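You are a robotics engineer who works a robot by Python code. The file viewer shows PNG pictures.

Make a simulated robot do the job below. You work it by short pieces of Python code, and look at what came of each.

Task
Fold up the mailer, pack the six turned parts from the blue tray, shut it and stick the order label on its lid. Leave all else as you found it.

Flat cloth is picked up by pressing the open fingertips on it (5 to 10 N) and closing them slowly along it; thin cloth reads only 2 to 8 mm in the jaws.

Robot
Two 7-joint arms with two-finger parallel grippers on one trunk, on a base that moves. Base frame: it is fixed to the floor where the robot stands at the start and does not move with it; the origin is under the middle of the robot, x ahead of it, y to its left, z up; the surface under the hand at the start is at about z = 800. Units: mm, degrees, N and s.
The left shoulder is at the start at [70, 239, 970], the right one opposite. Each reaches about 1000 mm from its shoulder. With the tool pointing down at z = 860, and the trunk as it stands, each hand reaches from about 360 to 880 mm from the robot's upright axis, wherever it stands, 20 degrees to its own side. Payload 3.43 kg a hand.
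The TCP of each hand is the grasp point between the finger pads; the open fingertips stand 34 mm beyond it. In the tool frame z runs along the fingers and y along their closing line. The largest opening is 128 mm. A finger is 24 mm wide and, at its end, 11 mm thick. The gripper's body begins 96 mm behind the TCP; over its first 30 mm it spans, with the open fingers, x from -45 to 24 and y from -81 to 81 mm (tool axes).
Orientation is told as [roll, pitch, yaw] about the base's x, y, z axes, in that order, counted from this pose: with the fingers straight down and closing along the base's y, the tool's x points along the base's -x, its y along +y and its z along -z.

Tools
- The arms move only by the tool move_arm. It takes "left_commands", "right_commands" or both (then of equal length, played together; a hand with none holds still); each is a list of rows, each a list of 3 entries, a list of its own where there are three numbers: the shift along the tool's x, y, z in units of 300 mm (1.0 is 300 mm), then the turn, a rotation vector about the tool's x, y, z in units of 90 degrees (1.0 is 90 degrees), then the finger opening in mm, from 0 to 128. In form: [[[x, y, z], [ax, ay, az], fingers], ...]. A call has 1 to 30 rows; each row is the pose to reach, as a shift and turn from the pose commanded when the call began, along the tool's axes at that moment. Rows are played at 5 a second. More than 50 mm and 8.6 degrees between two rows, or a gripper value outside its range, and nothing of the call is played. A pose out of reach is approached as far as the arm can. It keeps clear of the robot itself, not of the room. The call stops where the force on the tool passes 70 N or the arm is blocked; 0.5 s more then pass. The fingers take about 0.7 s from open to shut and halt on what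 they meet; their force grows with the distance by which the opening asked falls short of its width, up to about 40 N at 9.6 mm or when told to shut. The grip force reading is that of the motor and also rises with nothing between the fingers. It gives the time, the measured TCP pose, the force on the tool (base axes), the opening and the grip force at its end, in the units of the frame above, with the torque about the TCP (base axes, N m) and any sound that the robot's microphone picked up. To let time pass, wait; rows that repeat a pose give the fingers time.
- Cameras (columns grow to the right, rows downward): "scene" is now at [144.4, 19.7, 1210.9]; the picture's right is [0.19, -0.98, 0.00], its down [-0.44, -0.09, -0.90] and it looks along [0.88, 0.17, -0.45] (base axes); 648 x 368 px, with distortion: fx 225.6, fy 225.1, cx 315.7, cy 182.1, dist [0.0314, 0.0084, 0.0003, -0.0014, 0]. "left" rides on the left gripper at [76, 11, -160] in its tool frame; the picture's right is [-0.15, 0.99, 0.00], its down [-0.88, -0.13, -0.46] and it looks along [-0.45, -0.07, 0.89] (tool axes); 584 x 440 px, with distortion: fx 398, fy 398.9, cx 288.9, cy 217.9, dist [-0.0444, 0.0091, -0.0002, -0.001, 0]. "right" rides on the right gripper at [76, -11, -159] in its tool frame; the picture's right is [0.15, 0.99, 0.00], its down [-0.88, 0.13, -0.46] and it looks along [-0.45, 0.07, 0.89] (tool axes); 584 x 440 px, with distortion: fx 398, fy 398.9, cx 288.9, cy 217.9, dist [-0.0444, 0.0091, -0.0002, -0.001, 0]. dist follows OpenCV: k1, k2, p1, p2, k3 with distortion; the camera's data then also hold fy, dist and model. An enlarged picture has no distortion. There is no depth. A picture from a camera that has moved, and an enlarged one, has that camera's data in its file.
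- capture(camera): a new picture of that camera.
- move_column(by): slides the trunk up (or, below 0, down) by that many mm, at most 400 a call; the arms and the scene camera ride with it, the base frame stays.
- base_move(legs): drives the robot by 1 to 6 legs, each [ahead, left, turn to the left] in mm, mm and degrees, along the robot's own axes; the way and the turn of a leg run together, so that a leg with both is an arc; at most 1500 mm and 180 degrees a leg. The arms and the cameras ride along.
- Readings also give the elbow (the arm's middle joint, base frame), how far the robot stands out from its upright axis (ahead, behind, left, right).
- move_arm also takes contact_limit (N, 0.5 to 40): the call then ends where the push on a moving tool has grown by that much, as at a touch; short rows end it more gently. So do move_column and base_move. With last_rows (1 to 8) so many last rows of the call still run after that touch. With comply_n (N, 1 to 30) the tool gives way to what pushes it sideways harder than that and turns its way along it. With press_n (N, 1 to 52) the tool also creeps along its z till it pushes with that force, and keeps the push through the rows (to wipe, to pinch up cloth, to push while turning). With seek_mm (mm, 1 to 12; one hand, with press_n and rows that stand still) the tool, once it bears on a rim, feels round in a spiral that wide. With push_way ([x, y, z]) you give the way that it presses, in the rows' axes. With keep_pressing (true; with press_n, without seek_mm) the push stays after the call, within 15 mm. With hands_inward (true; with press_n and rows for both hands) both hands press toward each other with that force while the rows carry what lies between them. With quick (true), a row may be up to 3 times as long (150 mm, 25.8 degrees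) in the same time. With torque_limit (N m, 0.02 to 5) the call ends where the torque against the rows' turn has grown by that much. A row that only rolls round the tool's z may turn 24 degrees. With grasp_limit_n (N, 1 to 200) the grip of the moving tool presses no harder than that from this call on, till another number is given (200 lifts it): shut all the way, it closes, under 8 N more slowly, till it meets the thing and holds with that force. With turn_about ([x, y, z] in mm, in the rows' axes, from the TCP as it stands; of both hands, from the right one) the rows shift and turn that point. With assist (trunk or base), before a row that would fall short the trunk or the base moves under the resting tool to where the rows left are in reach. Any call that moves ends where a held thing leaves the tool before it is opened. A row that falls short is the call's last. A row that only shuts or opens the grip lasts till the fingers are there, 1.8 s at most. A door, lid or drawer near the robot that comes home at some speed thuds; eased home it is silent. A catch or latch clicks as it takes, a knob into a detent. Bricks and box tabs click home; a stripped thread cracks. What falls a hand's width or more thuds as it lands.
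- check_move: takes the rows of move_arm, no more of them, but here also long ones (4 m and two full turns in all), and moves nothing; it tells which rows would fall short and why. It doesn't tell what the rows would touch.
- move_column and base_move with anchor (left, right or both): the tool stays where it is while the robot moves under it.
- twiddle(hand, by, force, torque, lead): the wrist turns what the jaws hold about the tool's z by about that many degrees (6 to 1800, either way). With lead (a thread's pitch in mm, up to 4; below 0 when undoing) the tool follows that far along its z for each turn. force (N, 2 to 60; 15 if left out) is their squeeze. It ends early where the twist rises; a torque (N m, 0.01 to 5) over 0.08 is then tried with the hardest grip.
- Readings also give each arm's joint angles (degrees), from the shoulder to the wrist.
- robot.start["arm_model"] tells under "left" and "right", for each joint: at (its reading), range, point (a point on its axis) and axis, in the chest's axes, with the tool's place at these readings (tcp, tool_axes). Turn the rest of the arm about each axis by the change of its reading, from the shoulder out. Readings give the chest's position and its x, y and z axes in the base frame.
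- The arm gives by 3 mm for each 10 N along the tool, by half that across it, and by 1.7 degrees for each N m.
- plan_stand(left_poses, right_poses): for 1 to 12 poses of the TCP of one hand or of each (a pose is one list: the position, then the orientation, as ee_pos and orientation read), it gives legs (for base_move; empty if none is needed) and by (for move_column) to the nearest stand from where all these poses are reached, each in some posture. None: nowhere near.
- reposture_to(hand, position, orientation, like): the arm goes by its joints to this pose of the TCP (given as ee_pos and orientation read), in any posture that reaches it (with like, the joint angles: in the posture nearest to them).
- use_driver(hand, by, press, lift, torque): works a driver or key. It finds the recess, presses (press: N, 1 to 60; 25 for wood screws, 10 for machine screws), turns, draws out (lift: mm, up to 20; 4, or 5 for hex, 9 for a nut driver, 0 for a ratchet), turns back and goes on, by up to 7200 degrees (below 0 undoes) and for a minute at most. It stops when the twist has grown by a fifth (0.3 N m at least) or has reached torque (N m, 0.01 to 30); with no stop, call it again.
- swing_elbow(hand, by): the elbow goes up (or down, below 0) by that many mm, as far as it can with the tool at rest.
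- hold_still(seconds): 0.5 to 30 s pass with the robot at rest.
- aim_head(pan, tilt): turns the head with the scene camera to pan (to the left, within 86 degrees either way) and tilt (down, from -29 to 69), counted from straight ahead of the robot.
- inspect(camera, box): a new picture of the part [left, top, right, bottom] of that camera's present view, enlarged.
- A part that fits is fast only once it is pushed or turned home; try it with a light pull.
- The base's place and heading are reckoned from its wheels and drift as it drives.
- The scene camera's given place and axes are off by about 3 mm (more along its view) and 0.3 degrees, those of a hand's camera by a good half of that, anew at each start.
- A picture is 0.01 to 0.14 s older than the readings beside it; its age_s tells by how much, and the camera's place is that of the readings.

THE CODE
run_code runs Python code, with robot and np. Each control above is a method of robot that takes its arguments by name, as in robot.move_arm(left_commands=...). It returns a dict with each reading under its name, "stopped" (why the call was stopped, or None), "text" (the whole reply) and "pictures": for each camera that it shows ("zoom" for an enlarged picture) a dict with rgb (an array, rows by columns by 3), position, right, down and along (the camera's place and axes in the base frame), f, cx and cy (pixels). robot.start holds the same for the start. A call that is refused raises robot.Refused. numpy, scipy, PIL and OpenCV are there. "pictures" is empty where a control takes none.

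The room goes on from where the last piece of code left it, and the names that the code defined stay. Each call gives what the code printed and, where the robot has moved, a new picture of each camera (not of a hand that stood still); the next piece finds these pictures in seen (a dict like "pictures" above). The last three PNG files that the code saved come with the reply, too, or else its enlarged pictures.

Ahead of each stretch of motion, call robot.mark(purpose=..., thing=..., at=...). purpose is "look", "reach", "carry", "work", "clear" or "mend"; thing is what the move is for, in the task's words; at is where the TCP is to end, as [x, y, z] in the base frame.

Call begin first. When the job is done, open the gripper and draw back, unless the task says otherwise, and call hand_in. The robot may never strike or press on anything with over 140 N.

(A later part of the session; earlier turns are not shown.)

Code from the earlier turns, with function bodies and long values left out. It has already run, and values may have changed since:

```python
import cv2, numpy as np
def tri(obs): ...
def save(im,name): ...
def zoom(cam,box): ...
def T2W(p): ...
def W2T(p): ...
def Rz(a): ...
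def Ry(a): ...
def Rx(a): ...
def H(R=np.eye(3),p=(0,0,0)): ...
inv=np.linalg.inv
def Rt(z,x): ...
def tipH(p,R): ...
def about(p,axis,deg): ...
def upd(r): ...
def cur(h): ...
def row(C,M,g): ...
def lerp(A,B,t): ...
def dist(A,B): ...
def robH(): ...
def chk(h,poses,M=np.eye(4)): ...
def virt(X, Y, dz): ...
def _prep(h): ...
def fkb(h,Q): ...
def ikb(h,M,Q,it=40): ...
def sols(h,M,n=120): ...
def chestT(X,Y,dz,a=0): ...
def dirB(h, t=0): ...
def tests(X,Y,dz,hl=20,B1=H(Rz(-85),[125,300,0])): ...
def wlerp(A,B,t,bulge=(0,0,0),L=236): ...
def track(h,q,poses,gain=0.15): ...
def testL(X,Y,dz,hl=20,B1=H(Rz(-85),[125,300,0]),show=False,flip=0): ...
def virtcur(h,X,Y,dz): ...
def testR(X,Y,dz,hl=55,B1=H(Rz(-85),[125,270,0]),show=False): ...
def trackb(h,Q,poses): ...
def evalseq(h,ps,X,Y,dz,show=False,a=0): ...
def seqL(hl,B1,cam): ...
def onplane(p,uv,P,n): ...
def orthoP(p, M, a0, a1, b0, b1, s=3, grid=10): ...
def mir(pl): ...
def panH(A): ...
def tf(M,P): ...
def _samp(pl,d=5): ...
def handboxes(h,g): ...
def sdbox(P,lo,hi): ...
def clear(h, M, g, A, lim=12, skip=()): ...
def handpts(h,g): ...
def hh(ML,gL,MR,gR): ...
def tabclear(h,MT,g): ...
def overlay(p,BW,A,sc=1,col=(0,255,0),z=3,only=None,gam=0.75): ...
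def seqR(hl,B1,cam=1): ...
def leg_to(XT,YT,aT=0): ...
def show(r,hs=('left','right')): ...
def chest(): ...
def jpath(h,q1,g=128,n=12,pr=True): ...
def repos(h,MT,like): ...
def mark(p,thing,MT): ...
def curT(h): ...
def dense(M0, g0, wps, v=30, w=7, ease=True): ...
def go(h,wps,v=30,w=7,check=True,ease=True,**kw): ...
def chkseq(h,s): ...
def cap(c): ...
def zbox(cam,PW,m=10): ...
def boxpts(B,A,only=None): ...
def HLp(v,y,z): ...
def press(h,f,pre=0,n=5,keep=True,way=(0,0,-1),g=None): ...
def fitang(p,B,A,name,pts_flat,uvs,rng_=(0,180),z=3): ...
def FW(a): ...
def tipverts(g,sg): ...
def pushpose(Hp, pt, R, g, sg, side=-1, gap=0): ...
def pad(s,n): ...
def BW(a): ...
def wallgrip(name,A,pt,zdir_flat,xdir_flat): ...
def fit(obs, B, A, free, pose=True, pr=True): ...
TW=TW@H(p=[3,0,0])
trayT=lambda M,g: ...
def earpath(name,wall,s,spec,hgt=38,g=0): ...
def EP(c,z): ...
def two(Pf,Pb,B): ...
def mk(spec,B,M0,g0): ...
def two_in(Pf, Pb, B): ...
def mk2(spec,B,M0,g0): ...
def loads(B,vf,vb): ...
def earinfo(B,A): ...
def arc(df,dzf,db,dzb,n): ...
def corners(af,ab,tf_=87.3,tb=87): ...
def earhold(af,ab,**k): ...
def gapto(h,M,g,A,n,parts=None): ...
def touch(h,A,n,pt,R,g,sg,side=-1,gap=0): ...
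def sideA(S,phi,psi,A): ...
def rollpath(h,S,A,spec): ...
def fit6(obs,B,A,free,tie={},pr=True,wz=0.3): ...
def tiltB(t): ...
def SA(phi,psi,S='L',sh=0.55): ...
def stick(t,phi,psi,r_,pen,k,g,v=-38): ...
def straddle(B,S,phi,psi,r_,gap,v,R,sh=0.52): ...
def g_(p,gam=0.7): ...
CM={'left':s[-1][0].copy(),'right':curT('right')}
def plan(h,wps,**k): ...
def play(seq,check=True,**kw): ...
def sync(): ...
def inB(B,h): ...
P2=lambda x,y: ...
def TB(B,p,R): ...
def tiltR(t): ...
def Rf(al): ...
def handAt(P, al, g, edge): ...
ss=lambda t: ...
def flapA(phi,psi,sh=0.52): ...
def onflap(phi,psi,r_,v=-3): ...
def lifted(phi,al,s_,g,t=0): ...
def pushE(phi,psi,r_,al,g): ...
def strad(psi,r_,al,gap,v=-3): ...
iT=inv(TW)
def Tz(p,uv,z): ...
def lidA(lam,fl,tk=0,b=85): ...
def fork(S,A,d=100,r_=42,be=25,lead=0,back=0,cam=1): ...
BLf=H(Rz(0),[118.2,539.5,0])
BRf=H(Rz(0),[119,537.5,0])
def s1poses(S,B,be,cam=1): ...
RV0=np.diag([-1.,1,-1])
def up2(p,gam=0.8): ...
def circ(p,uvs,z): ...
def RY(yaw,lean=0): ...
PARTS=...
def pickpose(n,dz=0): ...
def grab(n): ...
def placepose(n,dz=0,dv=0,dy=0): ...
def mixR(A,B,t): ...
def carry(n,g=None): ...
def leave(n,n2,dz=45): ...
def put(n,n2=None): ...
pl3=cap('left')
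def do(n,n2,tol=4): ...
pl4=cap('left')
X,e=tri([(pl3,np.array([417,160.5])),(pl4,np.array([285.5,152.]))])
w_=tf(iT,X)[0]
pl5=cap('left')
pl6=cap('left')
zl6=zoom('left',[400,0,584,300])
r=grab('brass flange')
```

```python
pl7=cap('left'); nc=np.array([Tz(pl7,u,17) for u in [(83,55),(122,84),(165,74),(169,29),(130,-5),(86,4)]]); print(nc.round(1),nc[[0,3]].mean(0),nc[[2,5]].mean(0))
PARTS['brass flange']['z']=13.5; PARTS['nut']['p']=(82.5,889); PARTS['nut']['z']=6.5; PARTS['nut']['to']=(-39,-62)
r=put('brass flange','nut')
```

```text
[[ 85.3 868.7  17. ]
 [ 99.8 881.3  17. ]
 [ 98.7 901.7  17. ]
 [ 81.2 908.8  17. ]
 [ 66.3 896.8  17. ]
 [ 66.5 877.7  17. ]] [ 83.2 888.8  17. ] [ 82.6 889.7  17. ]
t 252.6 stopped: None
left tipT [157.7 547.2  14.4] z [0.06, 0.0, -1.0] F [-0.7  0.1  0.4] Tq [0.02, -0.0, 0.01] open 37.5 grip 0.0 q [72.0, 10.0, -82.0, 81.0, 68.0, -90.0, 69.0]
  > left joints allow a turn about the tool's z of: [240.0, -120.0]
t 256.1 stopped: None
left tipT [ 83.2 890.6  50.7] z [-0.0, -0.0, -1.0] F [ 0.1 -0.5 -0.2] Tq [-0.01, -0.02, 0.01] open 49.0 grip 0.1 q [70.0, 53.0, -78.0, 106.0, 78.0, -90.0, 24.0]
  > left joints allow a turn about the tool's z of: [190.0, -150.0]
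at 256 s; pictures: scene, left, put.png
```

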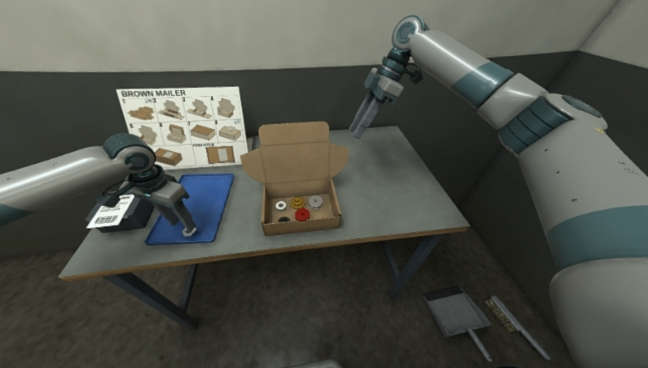

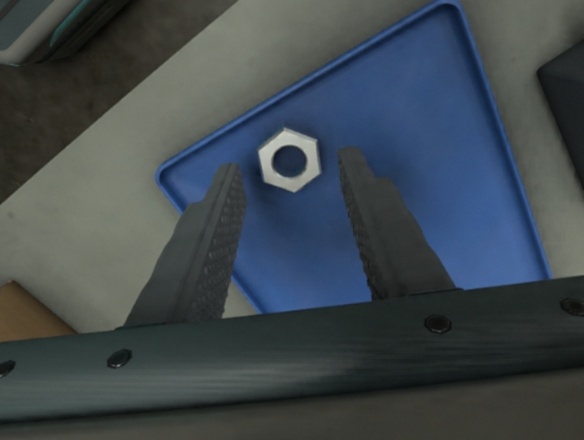

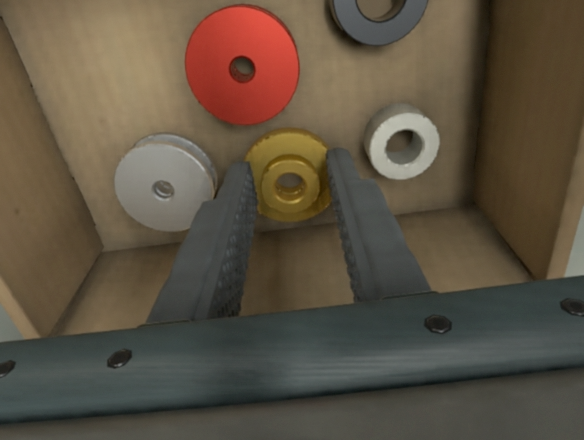

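```python
pl8=cap('left'); print(Tz(pl8,(290,161),17).round(1),'rim',[Tz(pl8,u,10).round(1).tolist() for u in [(185,156),(230,129),(300,88)]])
print(tf(pickpose('nut'),tipverts(46,-1)).round(1))
q=PARTS['nut']; s=plan('left',[(pickpose('nut',22),46,24),(pickpose('nut'),46,14)]); s+=[(s[-1][0],28)]*2
mark('reach','nut',s[-1][0]); r=play({'left':s}); show(r,['left'])
if not r['stopped'] and abs(r['left_opening']-34)<3: r=put('nut')
```

```text
[ 83.6 889.6  17. ] rim [[45.6, 837.3, 10.0], [48.6, 870.5, 10.0], [53.3, 918.0, 10.0]]
[[ 82.3 863.3   6.5]
 [ 77.5 853.9   6.5]
 [ 61.8 873.7   6.5]
 [ 57.  864.4   6.5]]
t 258.0 stopped: None
left tipT [ 81.4 889.5   6.5] z [-0.0, 0.0, -1.0] F [ 0.6 -0.3  0.3] Tq [0.01, -0.04, 0.0] open 35.7 grip 29.5 q [68.0, 53.0, -81.0, 104.0, 76.0, -85.0, 24.0]
  > left joints allow a turn about the tool's z of: [190.0, -150.0]
t 263.0 stopped: None
left tipT [ 81.9 477.4   5.8] z [0.0, 0.01, -1.0] F [-0.7 -0.1  0.4] Tq [-0.01, 0.02, 0.01] open 42.4 grip 0.0 q [70.0, 4.0, -84.0, 84.0, 70.0, -92.0, 79.0]
  > left joints allow a turn about the tool's z of: [250.0, -110.0]
at 263 s; pictures: scene, left, put.png
```

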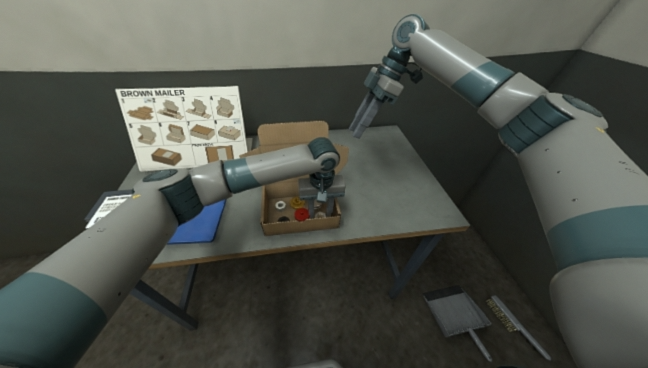

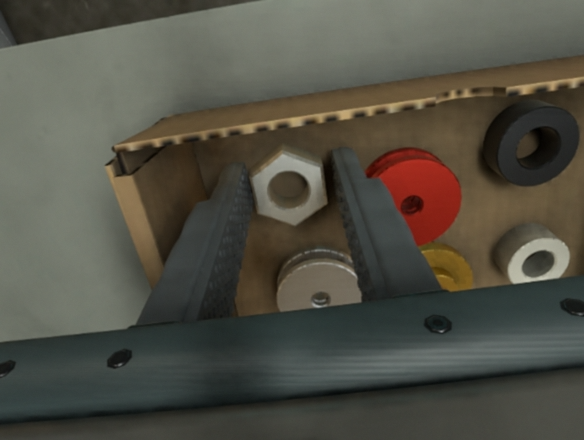

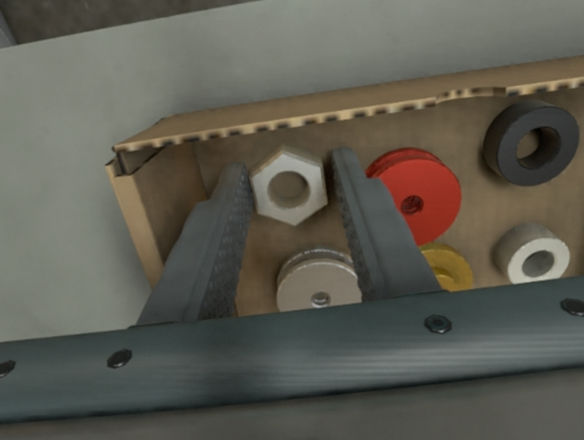

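```python
Apk=lidA(-4,0,b=86)
Lpark=BLf@fork('L',Apk,back=55); Rpre=BRf@fork('R',Apk,back=55)
A=placepose('nut')
wL=[(placepose('nut',25),43,22),(placepose('nut',70),43,32),(tipH([82,520,100],RV0),40,36),(tipH([105,660,150],mixR(A,Lpark,0.45)),34,40),(tipH([165,735,210],mixR(A,Lpark,0.85)),30,38),(tipH([205,728,236],Lpark[:3,:3]),30,28),(Lpark,30,20)]
sL=plan('left',wL,w=8); print(len(sL))
for i,(M,g) in enumerate(sL):
    c=clear('left',inv(BLf)@M,g,Apk,lim=12,skip=('base',))
    if c: print(i,c)
sR=[(CM['right'],30)]*(len(sL)-3)+plan('right',[(Rpre,30,8)])[-3:]; print(len(plan('right',[(Rpre,30,8)])),dist(CM['right'],Rpre))
print(chkseq('left',sL))
```

```text
18
0 [('sR', 'fin-', 7.0), ('iR', 'fin-', 7.0)]
4 (np.float64(20.516345953873333), np.float64(0.9999999999999942))
every row is in reach
at 263 s; pictures: scene
```

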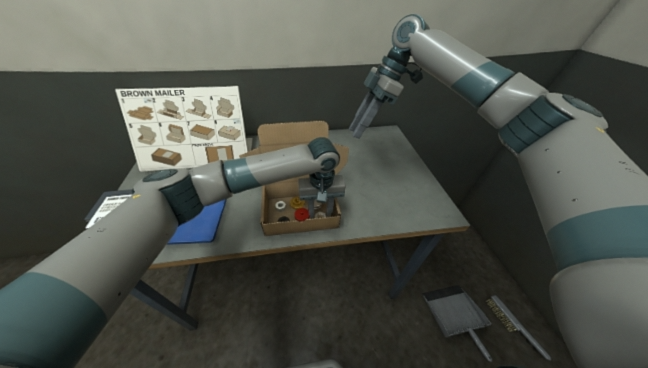

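```python
mark('reach','left dust flap of the lid',BLf@fork('L',Apk))
r=play({'left':sL}); show(r)
pl=cap('left'); pr=cap('right')
save(overlay(pl,TW@BLf,Apk,2,z=1.5,only=['f','b','oL','sL','lid','dL','tuck']),'a.png')
save(overlay(pr,TW@BRf,Apk,2,z=1.5,only=['f','b','oR','sR','lid','dR','tuck']),'b.png')
```

```text
t 267.8 stopped: None
left tipT [212.3 711.9 224.2] z [-0.06, -0.42, -0.91] F [ 0.2 -0.   1.1] Tq [0.03, 0.03, -0.01] open 30.8 grip 0.0 q [82.0, 32.0, -65.0, 75.0, 99.0, -94.0, -45.0]
right tipT [217.7 357.5 239.6] z [-0.08, 0.42, -0.91] F [-0.3 -0.3  0.1] Tq [0.02, -0.02, -0.01] open 30.2 grip 0.1 q [86.0, 37.0, -70.0, 70.0, 104.0, -96.0, -52.0]
  > left joints allow a turn about the tool's z of: [120.0, -220.0]
at 268 s; pictures: scene, left, a.png, b.png
```

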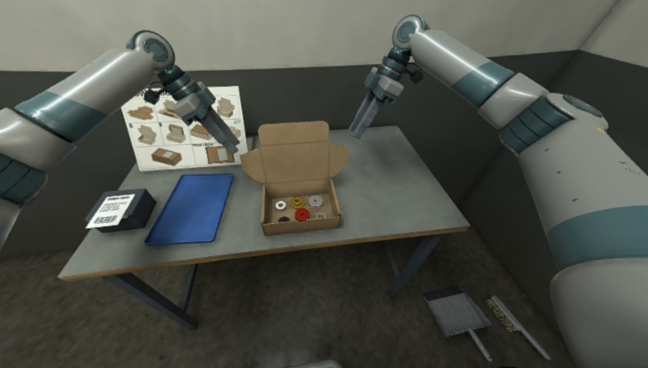

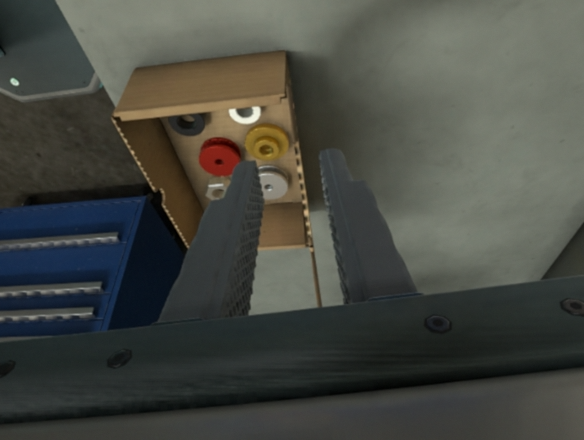

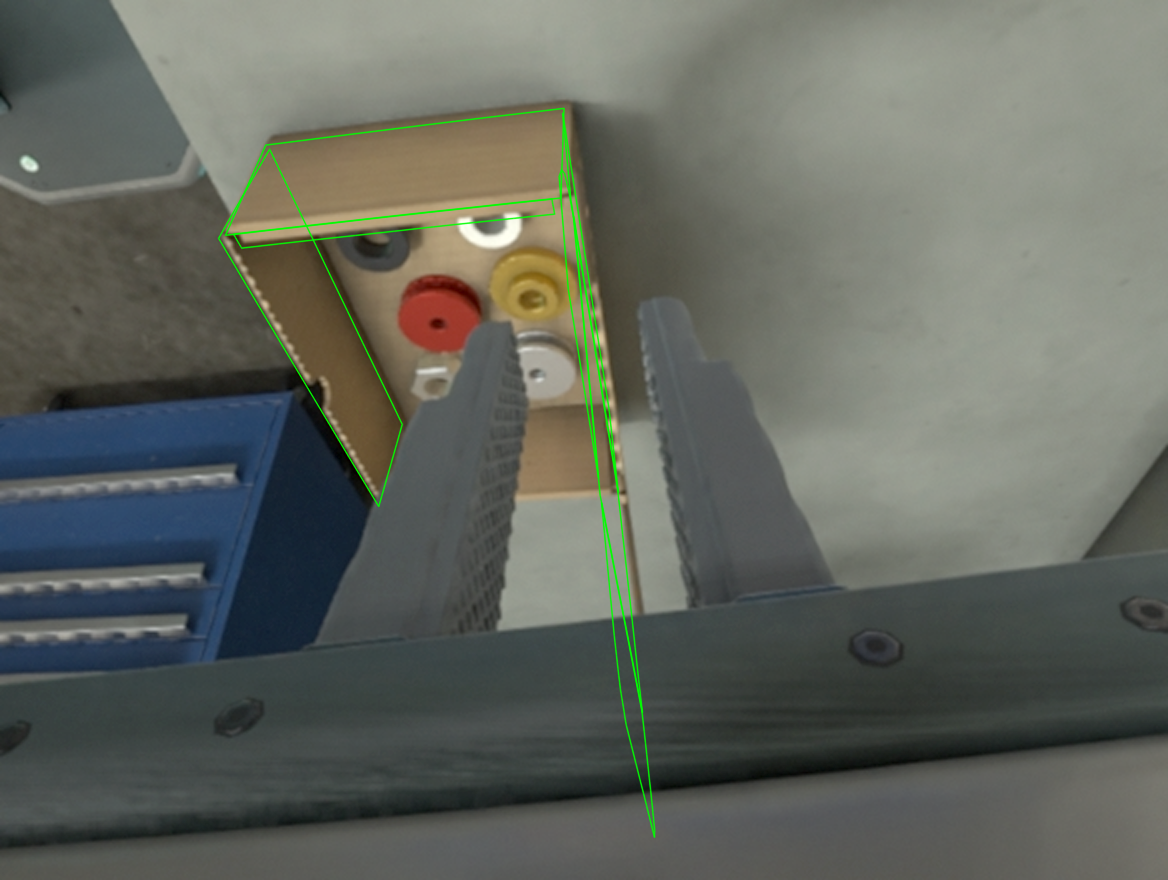

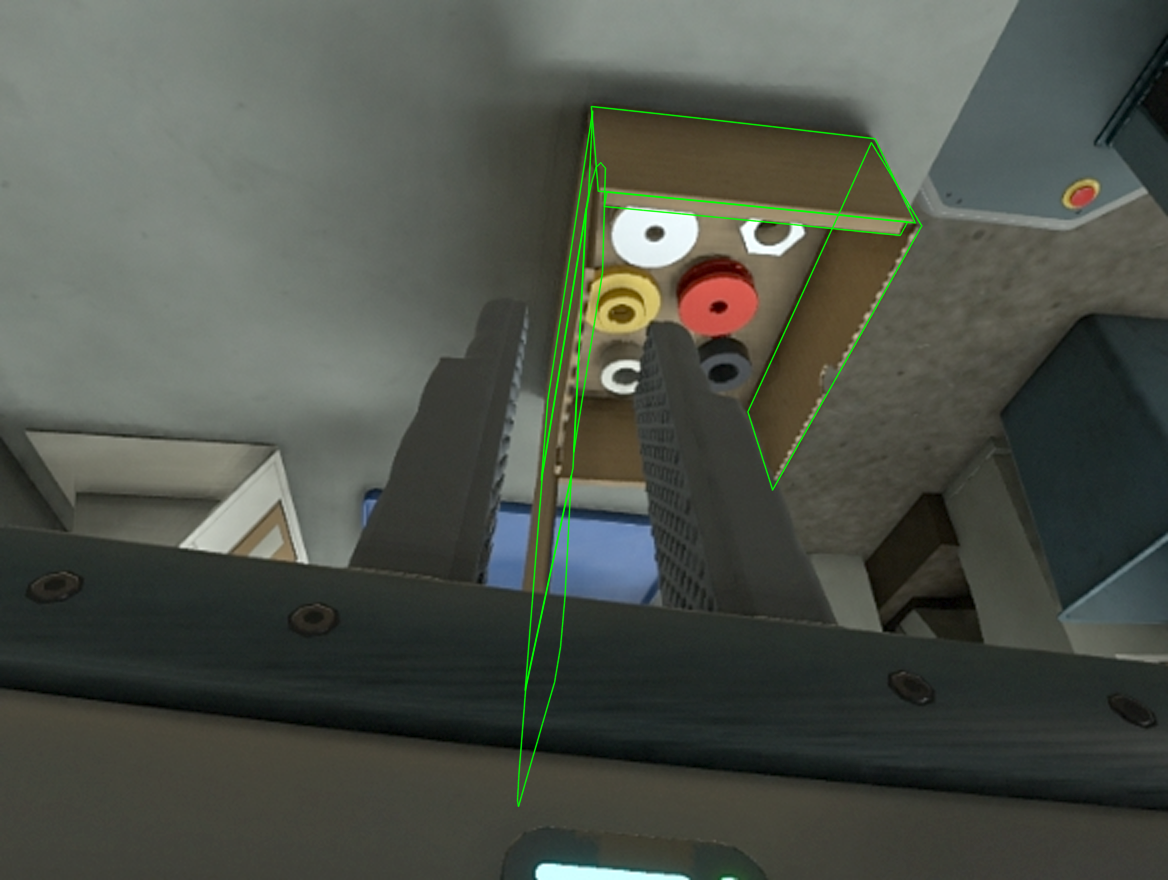

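```python
BL2=H(p=[3,1.5,0])@BLf; BR2=H(p=[0,0,0])@BRf; A0_=lidA(-4.8,0,b=85.5)
sL=plan('left',[(BL2@fork('L',A0_,back=22),26,20),(BL2@fork('L',A0_),16,14)]); sR=plan('right',[(BR2@fork('R',A0_,back=22),26,26),(BR2@fork('R',A0_),16,14)])
mark('reach','dust flaps of the lid',sL[-1][0])
r=play({'left':sL,'right':sR}); show(r)
pl=cap('left'); pr=cap('right'); za=zoom('left',[230,60,380,260]); zb=zoom('right',[215,60,365,260])
save(np.hstack([g_(za),g_(zb)]),'c.png')
save(overlay(za,TW@BL2,A0_,2,z=1.5,only=['oL','sL','dL']),'a.png')
save(overlay(zb,TW@BR2,A0_,2,z=1.5,only=['oR','sR','dR']),'b.png')
for h,B in (('left',BL2),('right',BR2)): print(h,(inv(CM[h])@curT(h))[:3,3].round(1))
```

```text
t 269.8 stopped: None
left tipT [211.6 689.4 172.7] z [-0.08, -0.42, -0.9] F [ 0.3  0.2 -0.2] Tq [0.04, 0.03, -0.02] open 16.1 grip 0.0 q [78.0, 30.0, -66.0, 75.0, 96.0, -90.0, -45.0]
right tipT [210.8 388.1 173.6] z [-0.08, 0.42, -0.91] F [-0.2  0.5  0.6] Tq [-0.08, 0.0, -0.04] open 15.7 grip 0.1 q [80.0, 36.0, -70.0, 75.0, 100.0, -90.0, -50.0]
  > left joints allow a turn about the tool's z of: [120.0, -220.0]
  > right joints allow a turn about the tool's z of: [230.0, -120.0]
left [0.1 0.1 0.7]
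right [ 0.5 -1.5 -0.6]
at 270 s; pictures: scene, right, left, c.png, a.png, b.png
```

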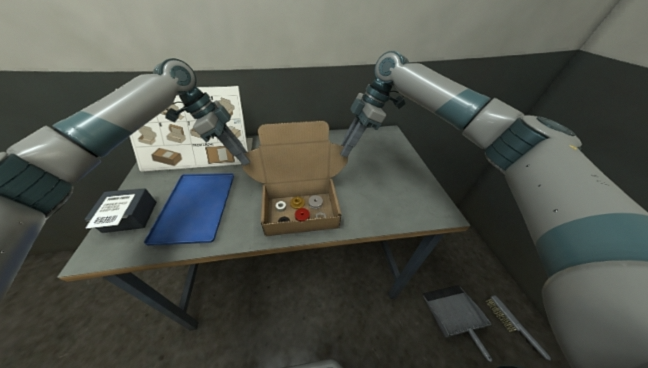

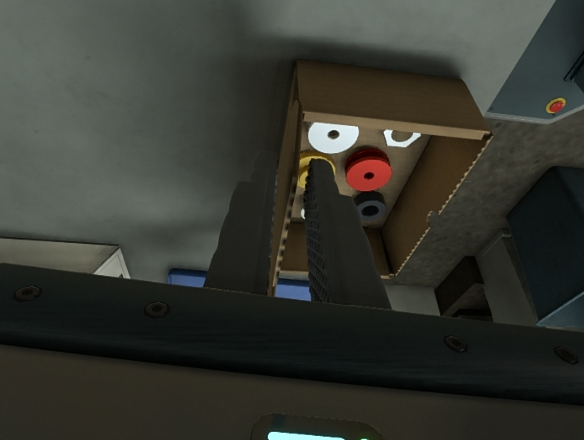

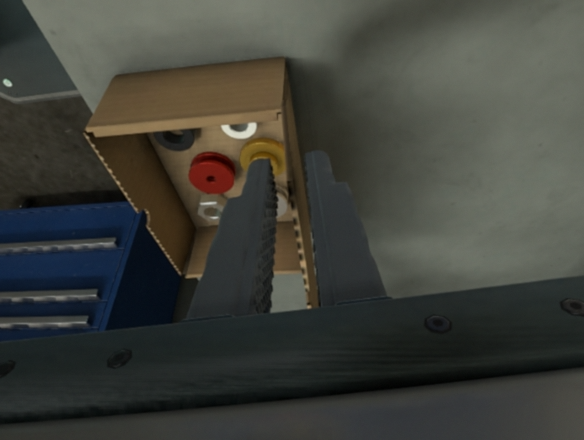

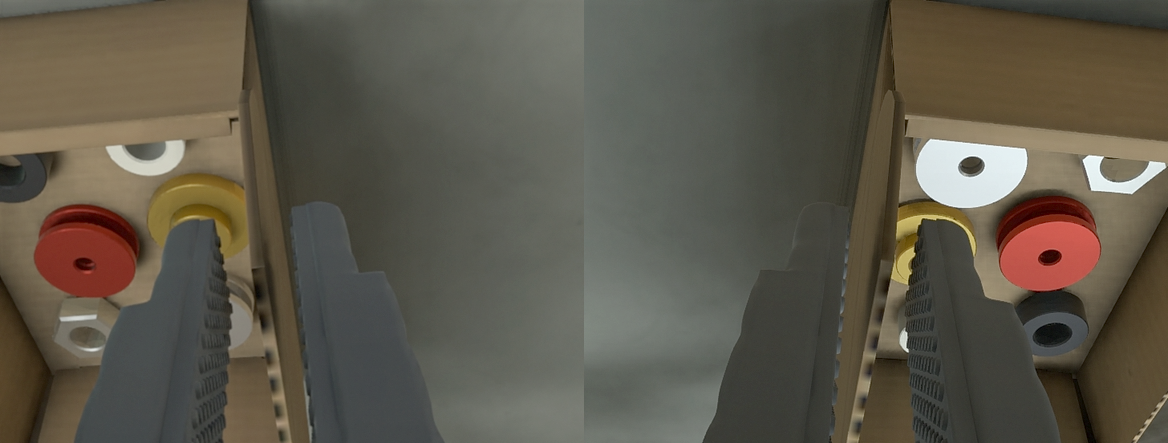

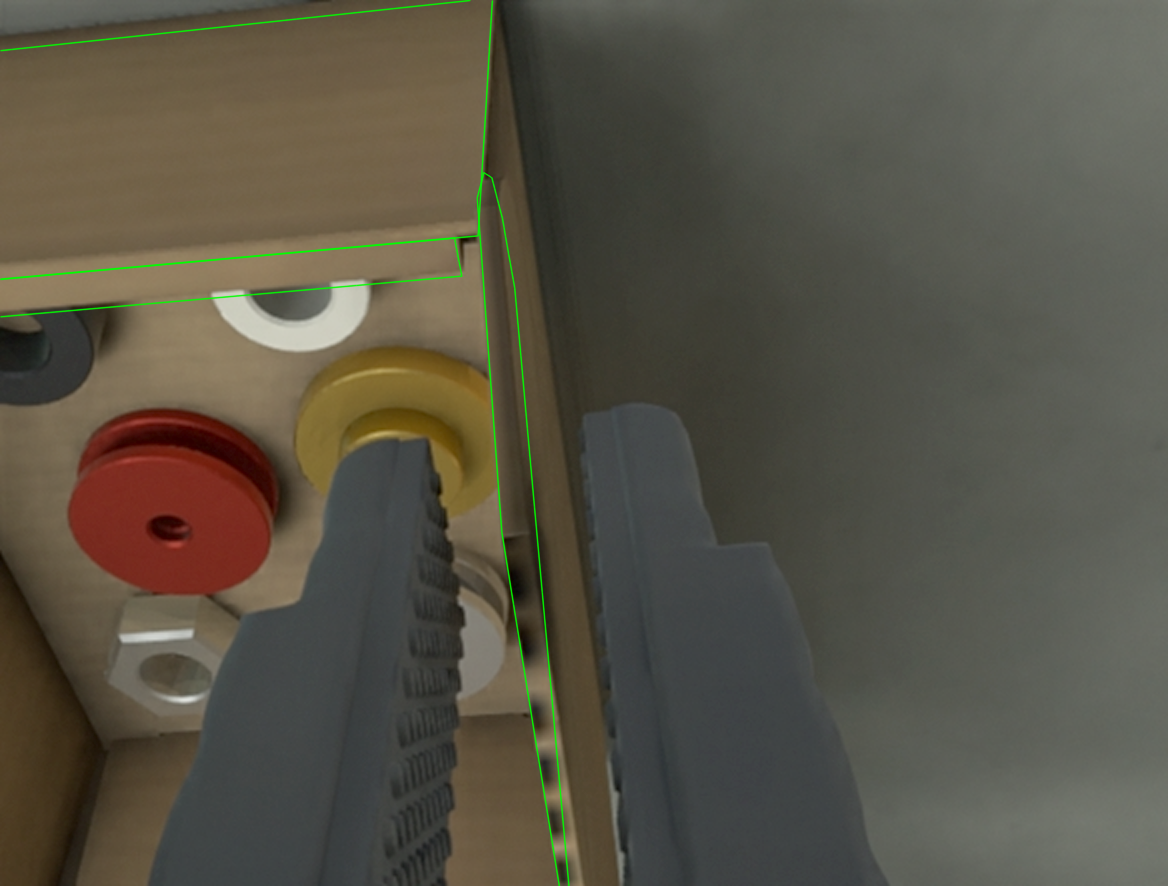

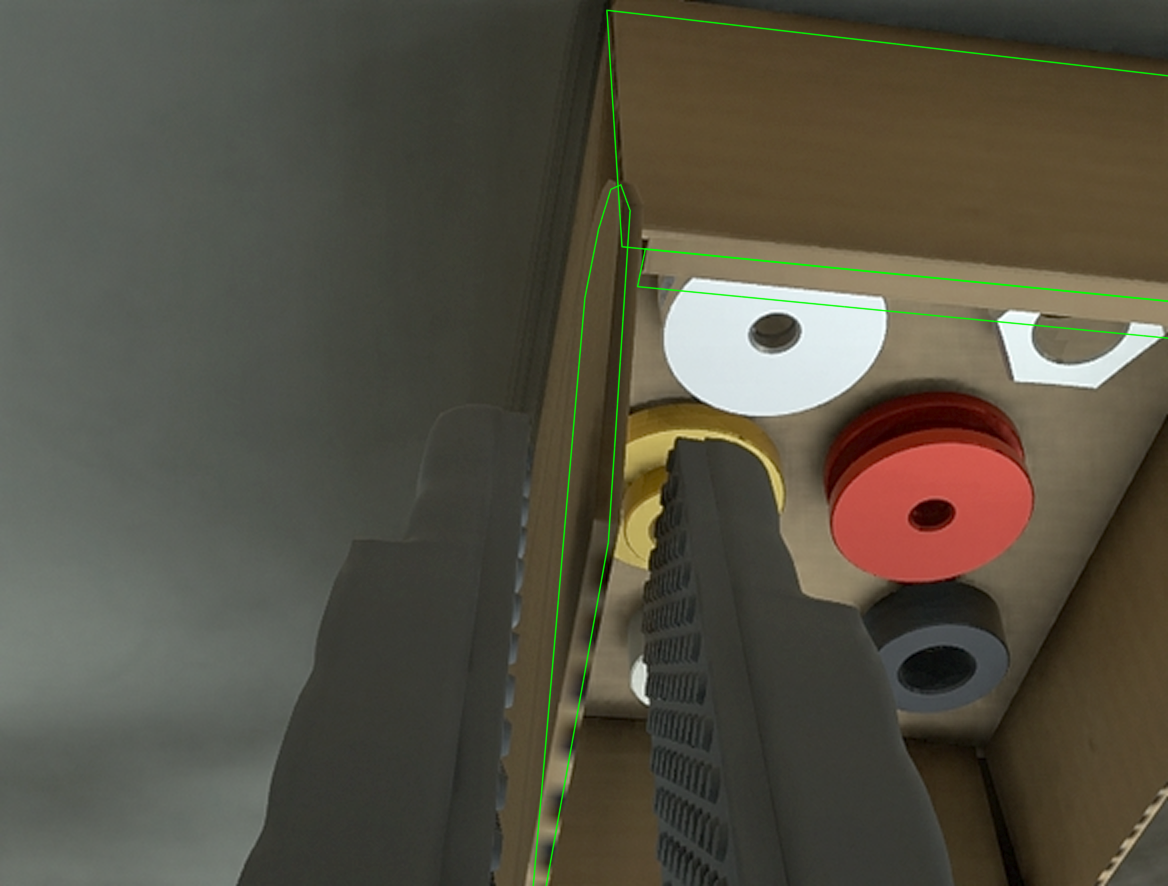

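```python
BL3=H(p=[121.2,539,0]); BR3=H(p=[119.5,537.5,0])
fl=[0,2,8,15,23,31,39,47,55,63,71,79,86,92,96]; ld=[0,3,5,6.5]+[7]*11
seq={}
for h,S,Ba,Bb in (('left','L',BL2,BL3),('right','R',BR2,BR3)):
    seq[h]=[(lerp(Ba,Bb,min(1,i/8))@fork(S,lidA(-4,f,b=86),lead=l),10 if i==0 else 8) for i,(f,l) in enumerate(zip(fl,ld))]
    print(max(dist(a[0],b[0])[1] for a,b in zip(seq[h],seq[h][1:])))
mark('work','dust flaps of the lid',seq['left'][-1][0])
r=play(seq); show(r)
zs=zoom('scene',[230,95,365,245]); save(overlay(zs,TW@H(p=[8.5,4,0])@BLf,lidA(-4,96,b=86),2,z=3,only=['f','lid','dR','dL','tuck']),'a.png')
```

```text
8.500000000000004
8.500000000000004
t 271.7 stopped: stopped in row 8 (left hand): the held thing left the tool; the commanded pose is now the measured one
left tipT [193.6 683.6 171. ] z [0.16, -0.35, -0.92] F [ 0.   2.1 -0.6] Tq [0.01, 0.0, -0.01] open 7.8 grip 0.8 q [77.0, 36.0, -68.0, 95.0, 84.0, -82.0, -0.0]
right tipT [190.2 393.2 174.5] z [0.16, 0.35, -0.92] F [ 1.  -1.7  0.5] Tq [-0.01, 0.01, 0.03] open 8.3 grip 1.5 q [80.0, 43.0, -72.0, 96.0, 89.0, -79.0, -5.0]
  > left joints allow a turn about the tool's z of: [170.0, -170.0]
  > right joints allow a turn about the tool's z of: [180.0, -160.0]
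  > stopped in row 8 (left hand): the held thing left the tool; the commanded pose is now the measured one
at 272 s; pictures: scene, right, left, a.png
```

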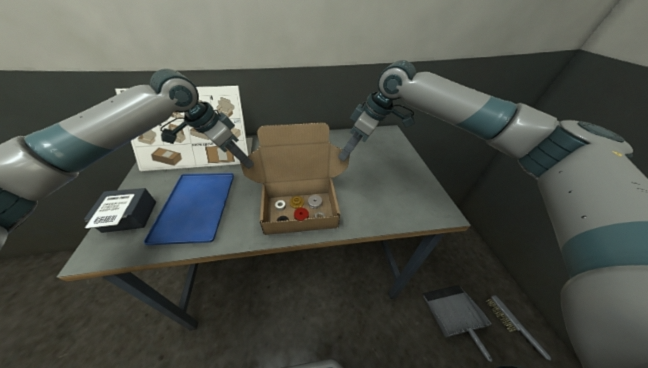

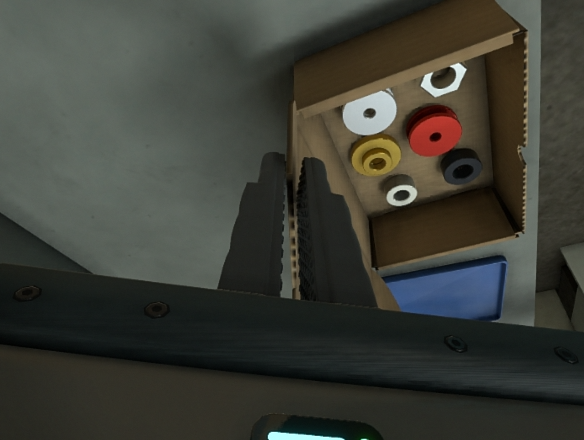

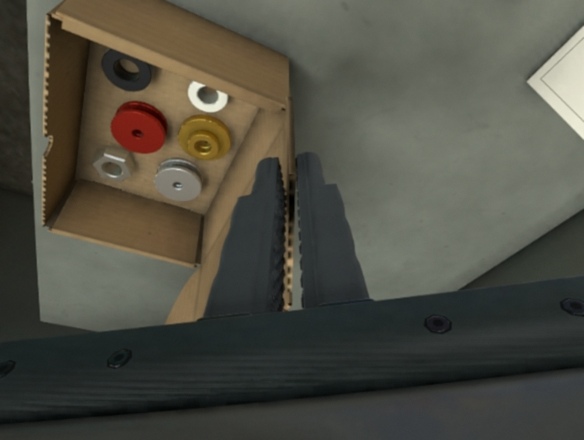

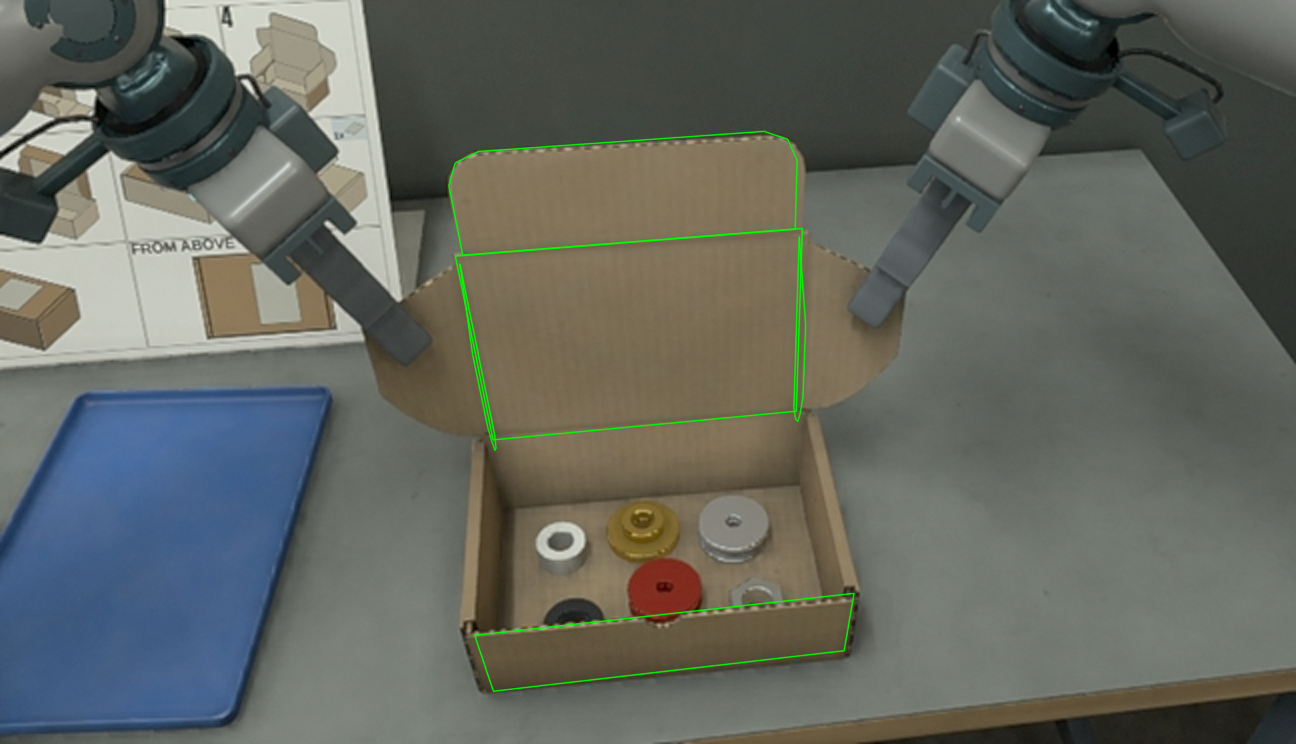

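```python
za=zoom('left',[200,80,360,300]); zb=zoom('right',[225,80,385,300])
A1_=lidA(-1.5,28,b=88)
save(overlay(za,TW@BL2,A1_,2,z=1.5,only=['oL','sL','dL','b','lid']),'a.png')
save(overlay(zb,TW@BR2,A1_,2,z=1.5,only=['oR','sR','dR','b','lid']),'b.png')
for h in seq:
    print(h,[tuple(np.round(dist(curT(h),M),1)) for M,g in seq[h][3:8]])
```

```text
left [(np.float64(10.5), np.float64(11.4)), (np.float64(4.5), np.float64(2.9)), (np.float64(7.4), np.float64(5.2)), (np.float64(14.6), np.float64(13.1)), (np.float64(22.2), np.float64(21.1))]
right [(np.float64(10.6), np.float64(11.1)), (np.float64(2.8), np.float64(2.6)), (np.float64(5.1), np.float64(5.4)), (np.float64(12.8), np.float64(13.4)), (np.float64(20.5), np.float64(21.4))]
at 272 s; pictures: a.png, b.png
```

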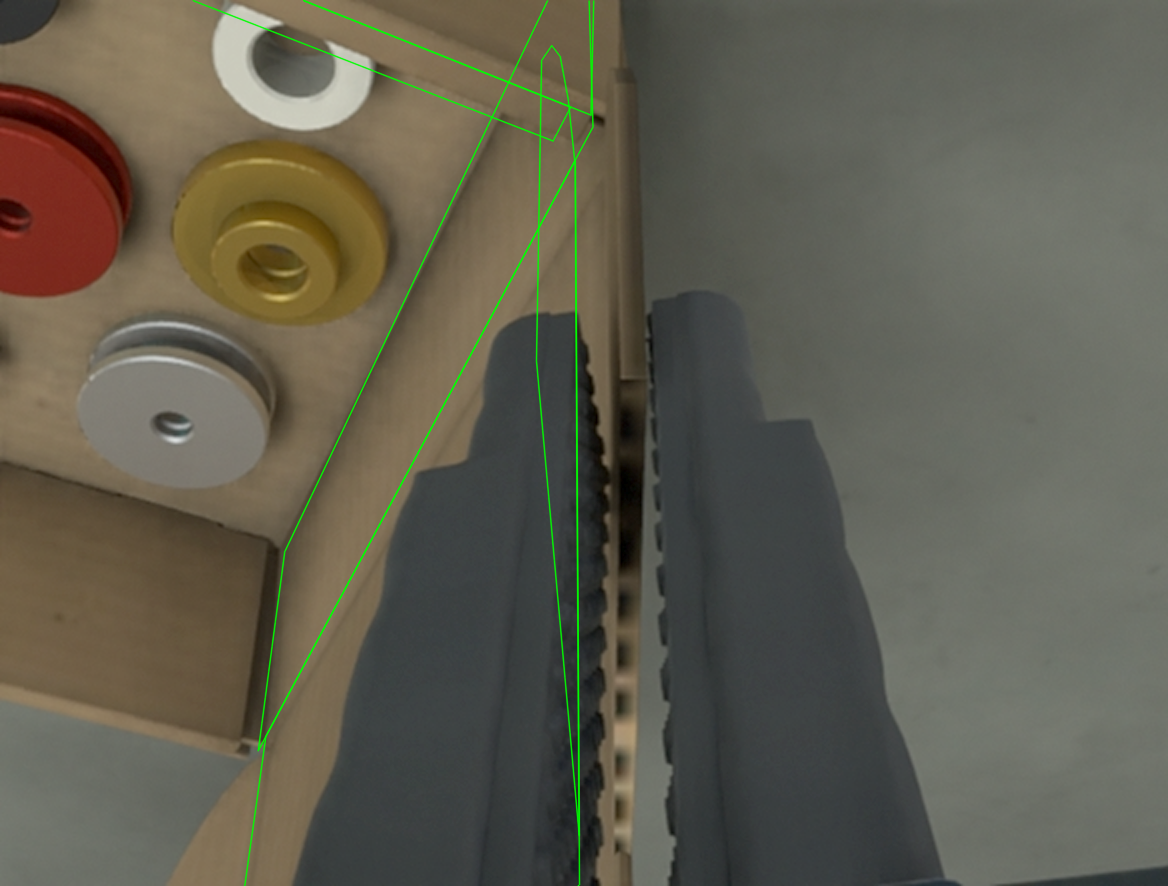

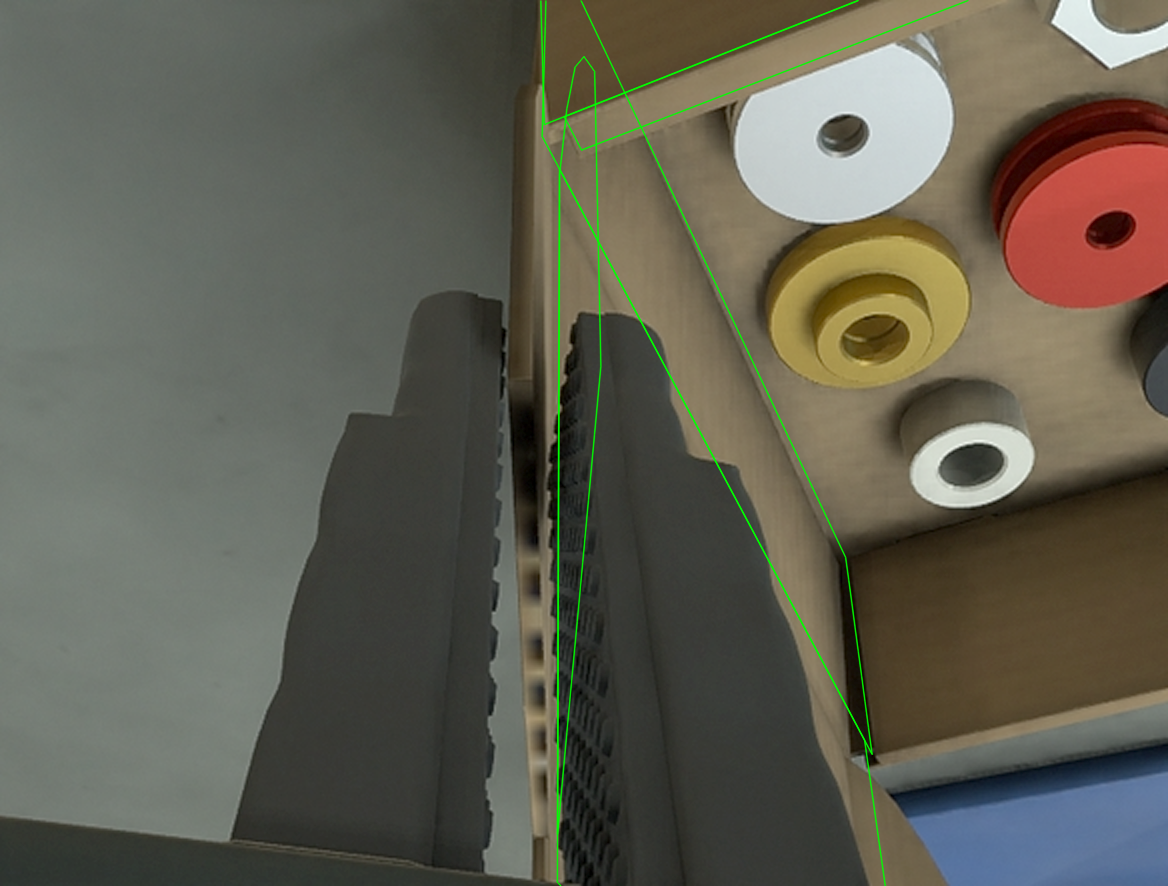

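```python
obsL=[(za,'dL',(269,170,1.5),P2(632,378)),(za,'dL',(291,106.5,1.5),P2(627,853)),(za,'oL',(77.5,190,0),P2(607,108)),(za,'b',(149,-114.5,1.5),P2(245,748)),(za,'base',(75,-107.5,3),P2(277,545))]
obsR=[(zb,'dR',(269,-170,1.5),P2(521,378)),(zb,'dR',(291,-106.5,1.5),P2(540,837)),(zb,'b',(149,114.5,1.5),P2(878,760)),(zb,'base',(75,107.5,3),P2(848,555)),(zb,'sR',(73.5,-198,0),P2(577,155))]
Bx,Ax=fit(obsL,BL2,A1_,['lid','dL']); By,Ay=fit(obsR,BR2,A1_,['lid','dR'])
for h,S,B,A in (('left','L',Bx,Ax),('right','R',By,Ay)):
    F=inv(B@panH(A)['d'+S])@curT(h); t=tf(F,[0,0,34])[0]; print(h,'d',round(t[0]-149,1),'r',round(abs(t[1])-106.5,1),'n',round(t[2]-1.5,1),F[:3,2].round(2),F[:3,1].round(2))
```

```text
B [120.9 543. ] -1.3 {'lid': -1.4, 'dL': 25.0} res [ 0.   2.  -0.3 -3.9 -0.4  2.1  1.4 -0.3 -0.2 -3.9]
B [119.  537.6] 0.4 {'lid': -0.3, 'dR': 22.3} res [-0.  -0.1  0.3  1.6 -1.5 -2.8 -0.4 -4.2  0.8  1.8]
left d 96.3 r 38.8 n -1.2 [-0.9 -0.4 -0.1] [-0.   0.2 -1. ]
right d 100.1 r 40.4 n -2.6 [-0.9  0.4 -0.1] [0.  0.2 1. ]
at 272 s; pictures: none, as the robot has not moved
```

```python
BL3=H(p=[121,540,0]); BR3=H(p=[119.3,537.5,0]); DR={'L':dict(d=97.5,r_=39.5),'R':dict(d=100,r_=40.5)}
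fl=[30,32,36,43,51,59,67,75,83,90,95,96]; gs=[4,1.5]+[1.5]*10
seq={h:[(B@fork(S,lidA(-3,f,b=88),lead=1 if i else 2.5,**DR[S]),g) for i,(f,g) in enumerate(zip(fl,gs))] for h,S,B in (('left','L',BL3),('right','R',BR3))}
print([np.round(dist(CM[h],seq[h][0][0]),1) for h in seq])
r=play(seq); show(r)
zs=zoom('scene',[230,95,365,245]); save(g_(zs),'b.png'); save(overlay(zs,TW@H(p=[8.5,4,0])@BLf,lidA(-3,96,b=88),2,z=3,only=['f','lid','dR','dL','tuck']),'a.png')
```

```text
[array([8.9, 1.1]), array([7.7, 1.4])]
t 274.7 stopped: None
left tipT [165.4 642.8 173.4] z [0.37, 0.05, -0.93] F [-1.5 -2.1  0.2] Tq [0.08, -0.64, -0.18] open 1.8 grip 39.7 q [80.0, 24.0, -76.0, 107.0, 62.0, -101.0, 84.0]
right tipT [162.9 437.5 175.8] z [0.37, -0.05, -0.93] F [1.5 0.8 2.3] Tq [0.04, 0.72, 0.14] open 1.5 grip 39.8 q [81.0, 31.0, -76.0, 111.0, 63.0, -99.0, 81.0]
  > left joints allow a turn about the tool's z of: [260.0, -100.0]
  > right joints allow a turn about the tool's z of: [100.0, -260.0]
at 275 s; pictures: scene, right, left, b.png, a.png
```

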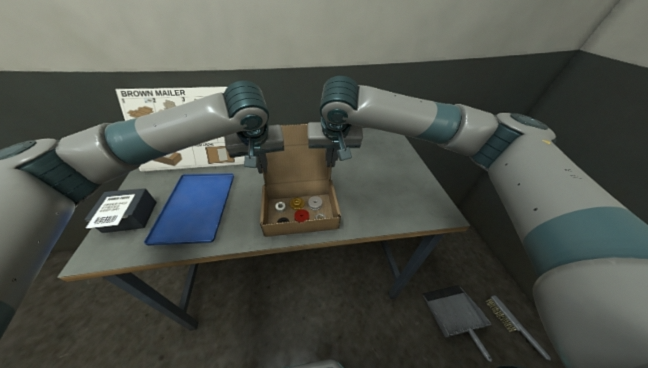

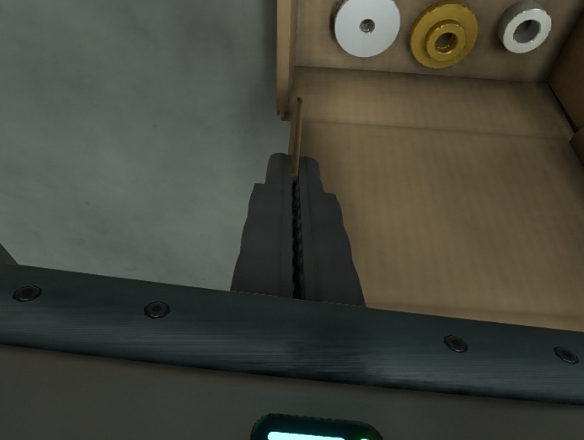

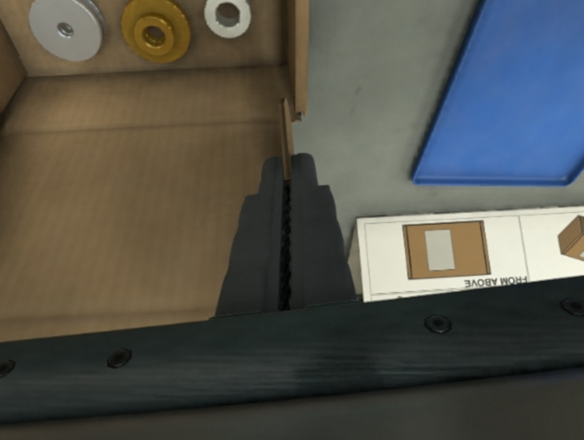

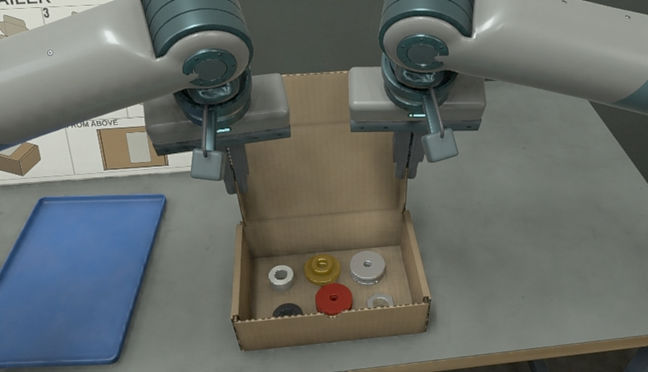

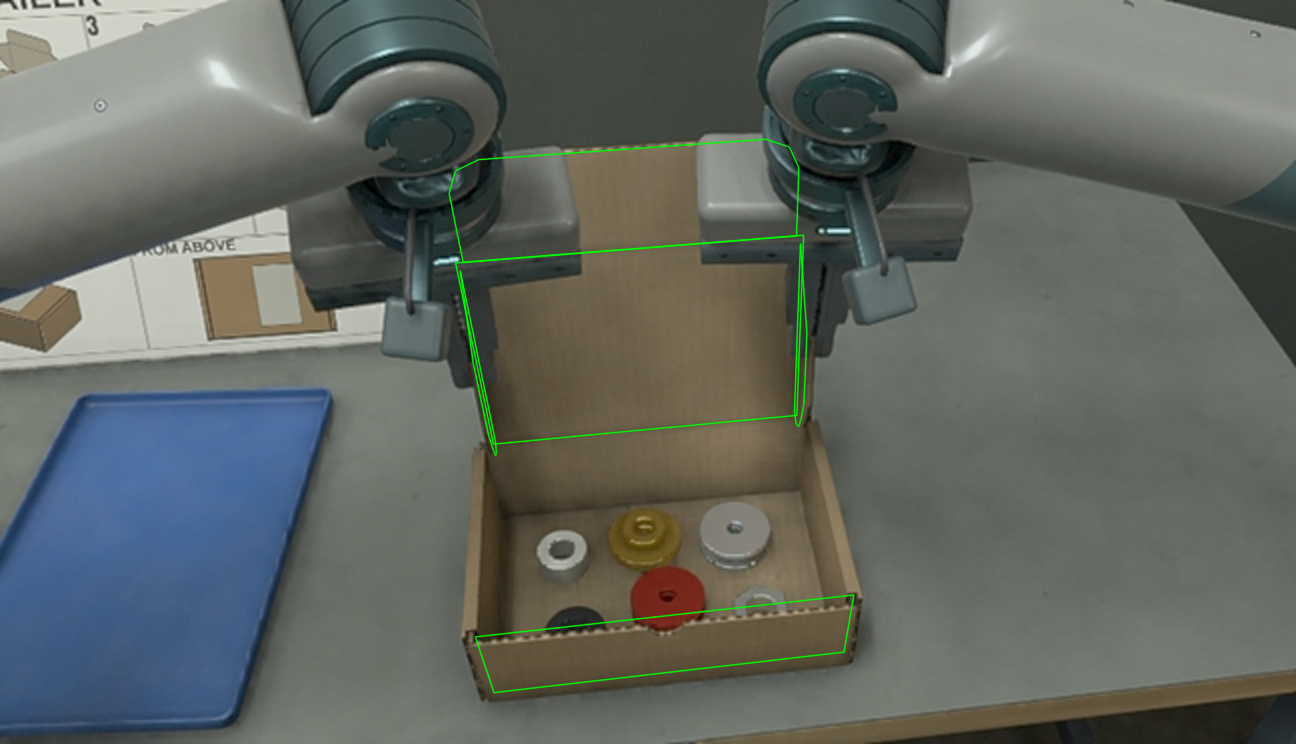

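```python
def lidseq(ls): return {h:[(H(p=[0,0,0.5])@B@fork(S,lidA(l,96,b=88),lead=1,**DR[S]),1.5) for l in ls] for h,S,B in (('left','L',BL3),('right','R',BR3))}
seq=lidseq([0,5,11,17,23,28]); mark('work','lid of the mailer',lidseq([50])['left'][0][0])
r=play(seq); show(r)
if not r['stopped'] and max(np.linalg.norm(r[h+'_ft_force']) for h in CM)<12:
    r=play(lidseq([33,39,45,49,50])); show(r)
zs=zoom('scene',[230,120,365,245]); save(g_(zs),'b.png')
```

```text
t 276.7 stopped: None
left tipT [119.6 642.8 142.6] z [0.79, 0.05, -0.61] F [ 0.8  2.1 -0.1] Tq [0.01, 0.27, 0.01] open 1.8 grip 39.4 q [73.0, 25.0, -92.0, 131.0, 20.0, -107.0, 104.0]
right tipT [115.5 438.  143.2] z [0.8, -0.06, -0.6] F [ 0.2 -0.5  1.4] Tq [-0.18, 0.02, -0.01] open 1.5 grip 39.7 q [71.0, 34.0, -90.0, 136.0, 19.0, -105.0, 100.0]
  > left joints allow a turn about the tool's z of: [330.0, -150.0]
  > right joints allow a turn about the tool's z of: [150.0, -320.0]
t 278.2 stopped: None
left tipT [ 98.6 643.4 109.2] z [0.96, 0.05, -0.26] F [ 0.  -1.7  0.4] Tq [0.22, -0.51, -0.01] open 1.8 grip 40.2 q [66.0, 22.0, -112.0, 130.0, -17.0, -114.0, 111.0]
right tipT [ 95.4 436.7 108. ] z [0.96, -0.05, -0.26] F [2.3 1.8 4.3] Tq [-0.21, 0.65, 0.05] open 1.5 grip 39.6 q [62.0, 32.0, -108.0, 134.0, -22.0, -108.0, 106.0]
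  > left joints allow a turn about the tool's z of: [290.0, -140.0]
  > right joints allow a turn about the tool's z of: [150.0, -320.0]
at 278 s; pictures: scene, right, left, b.png
```

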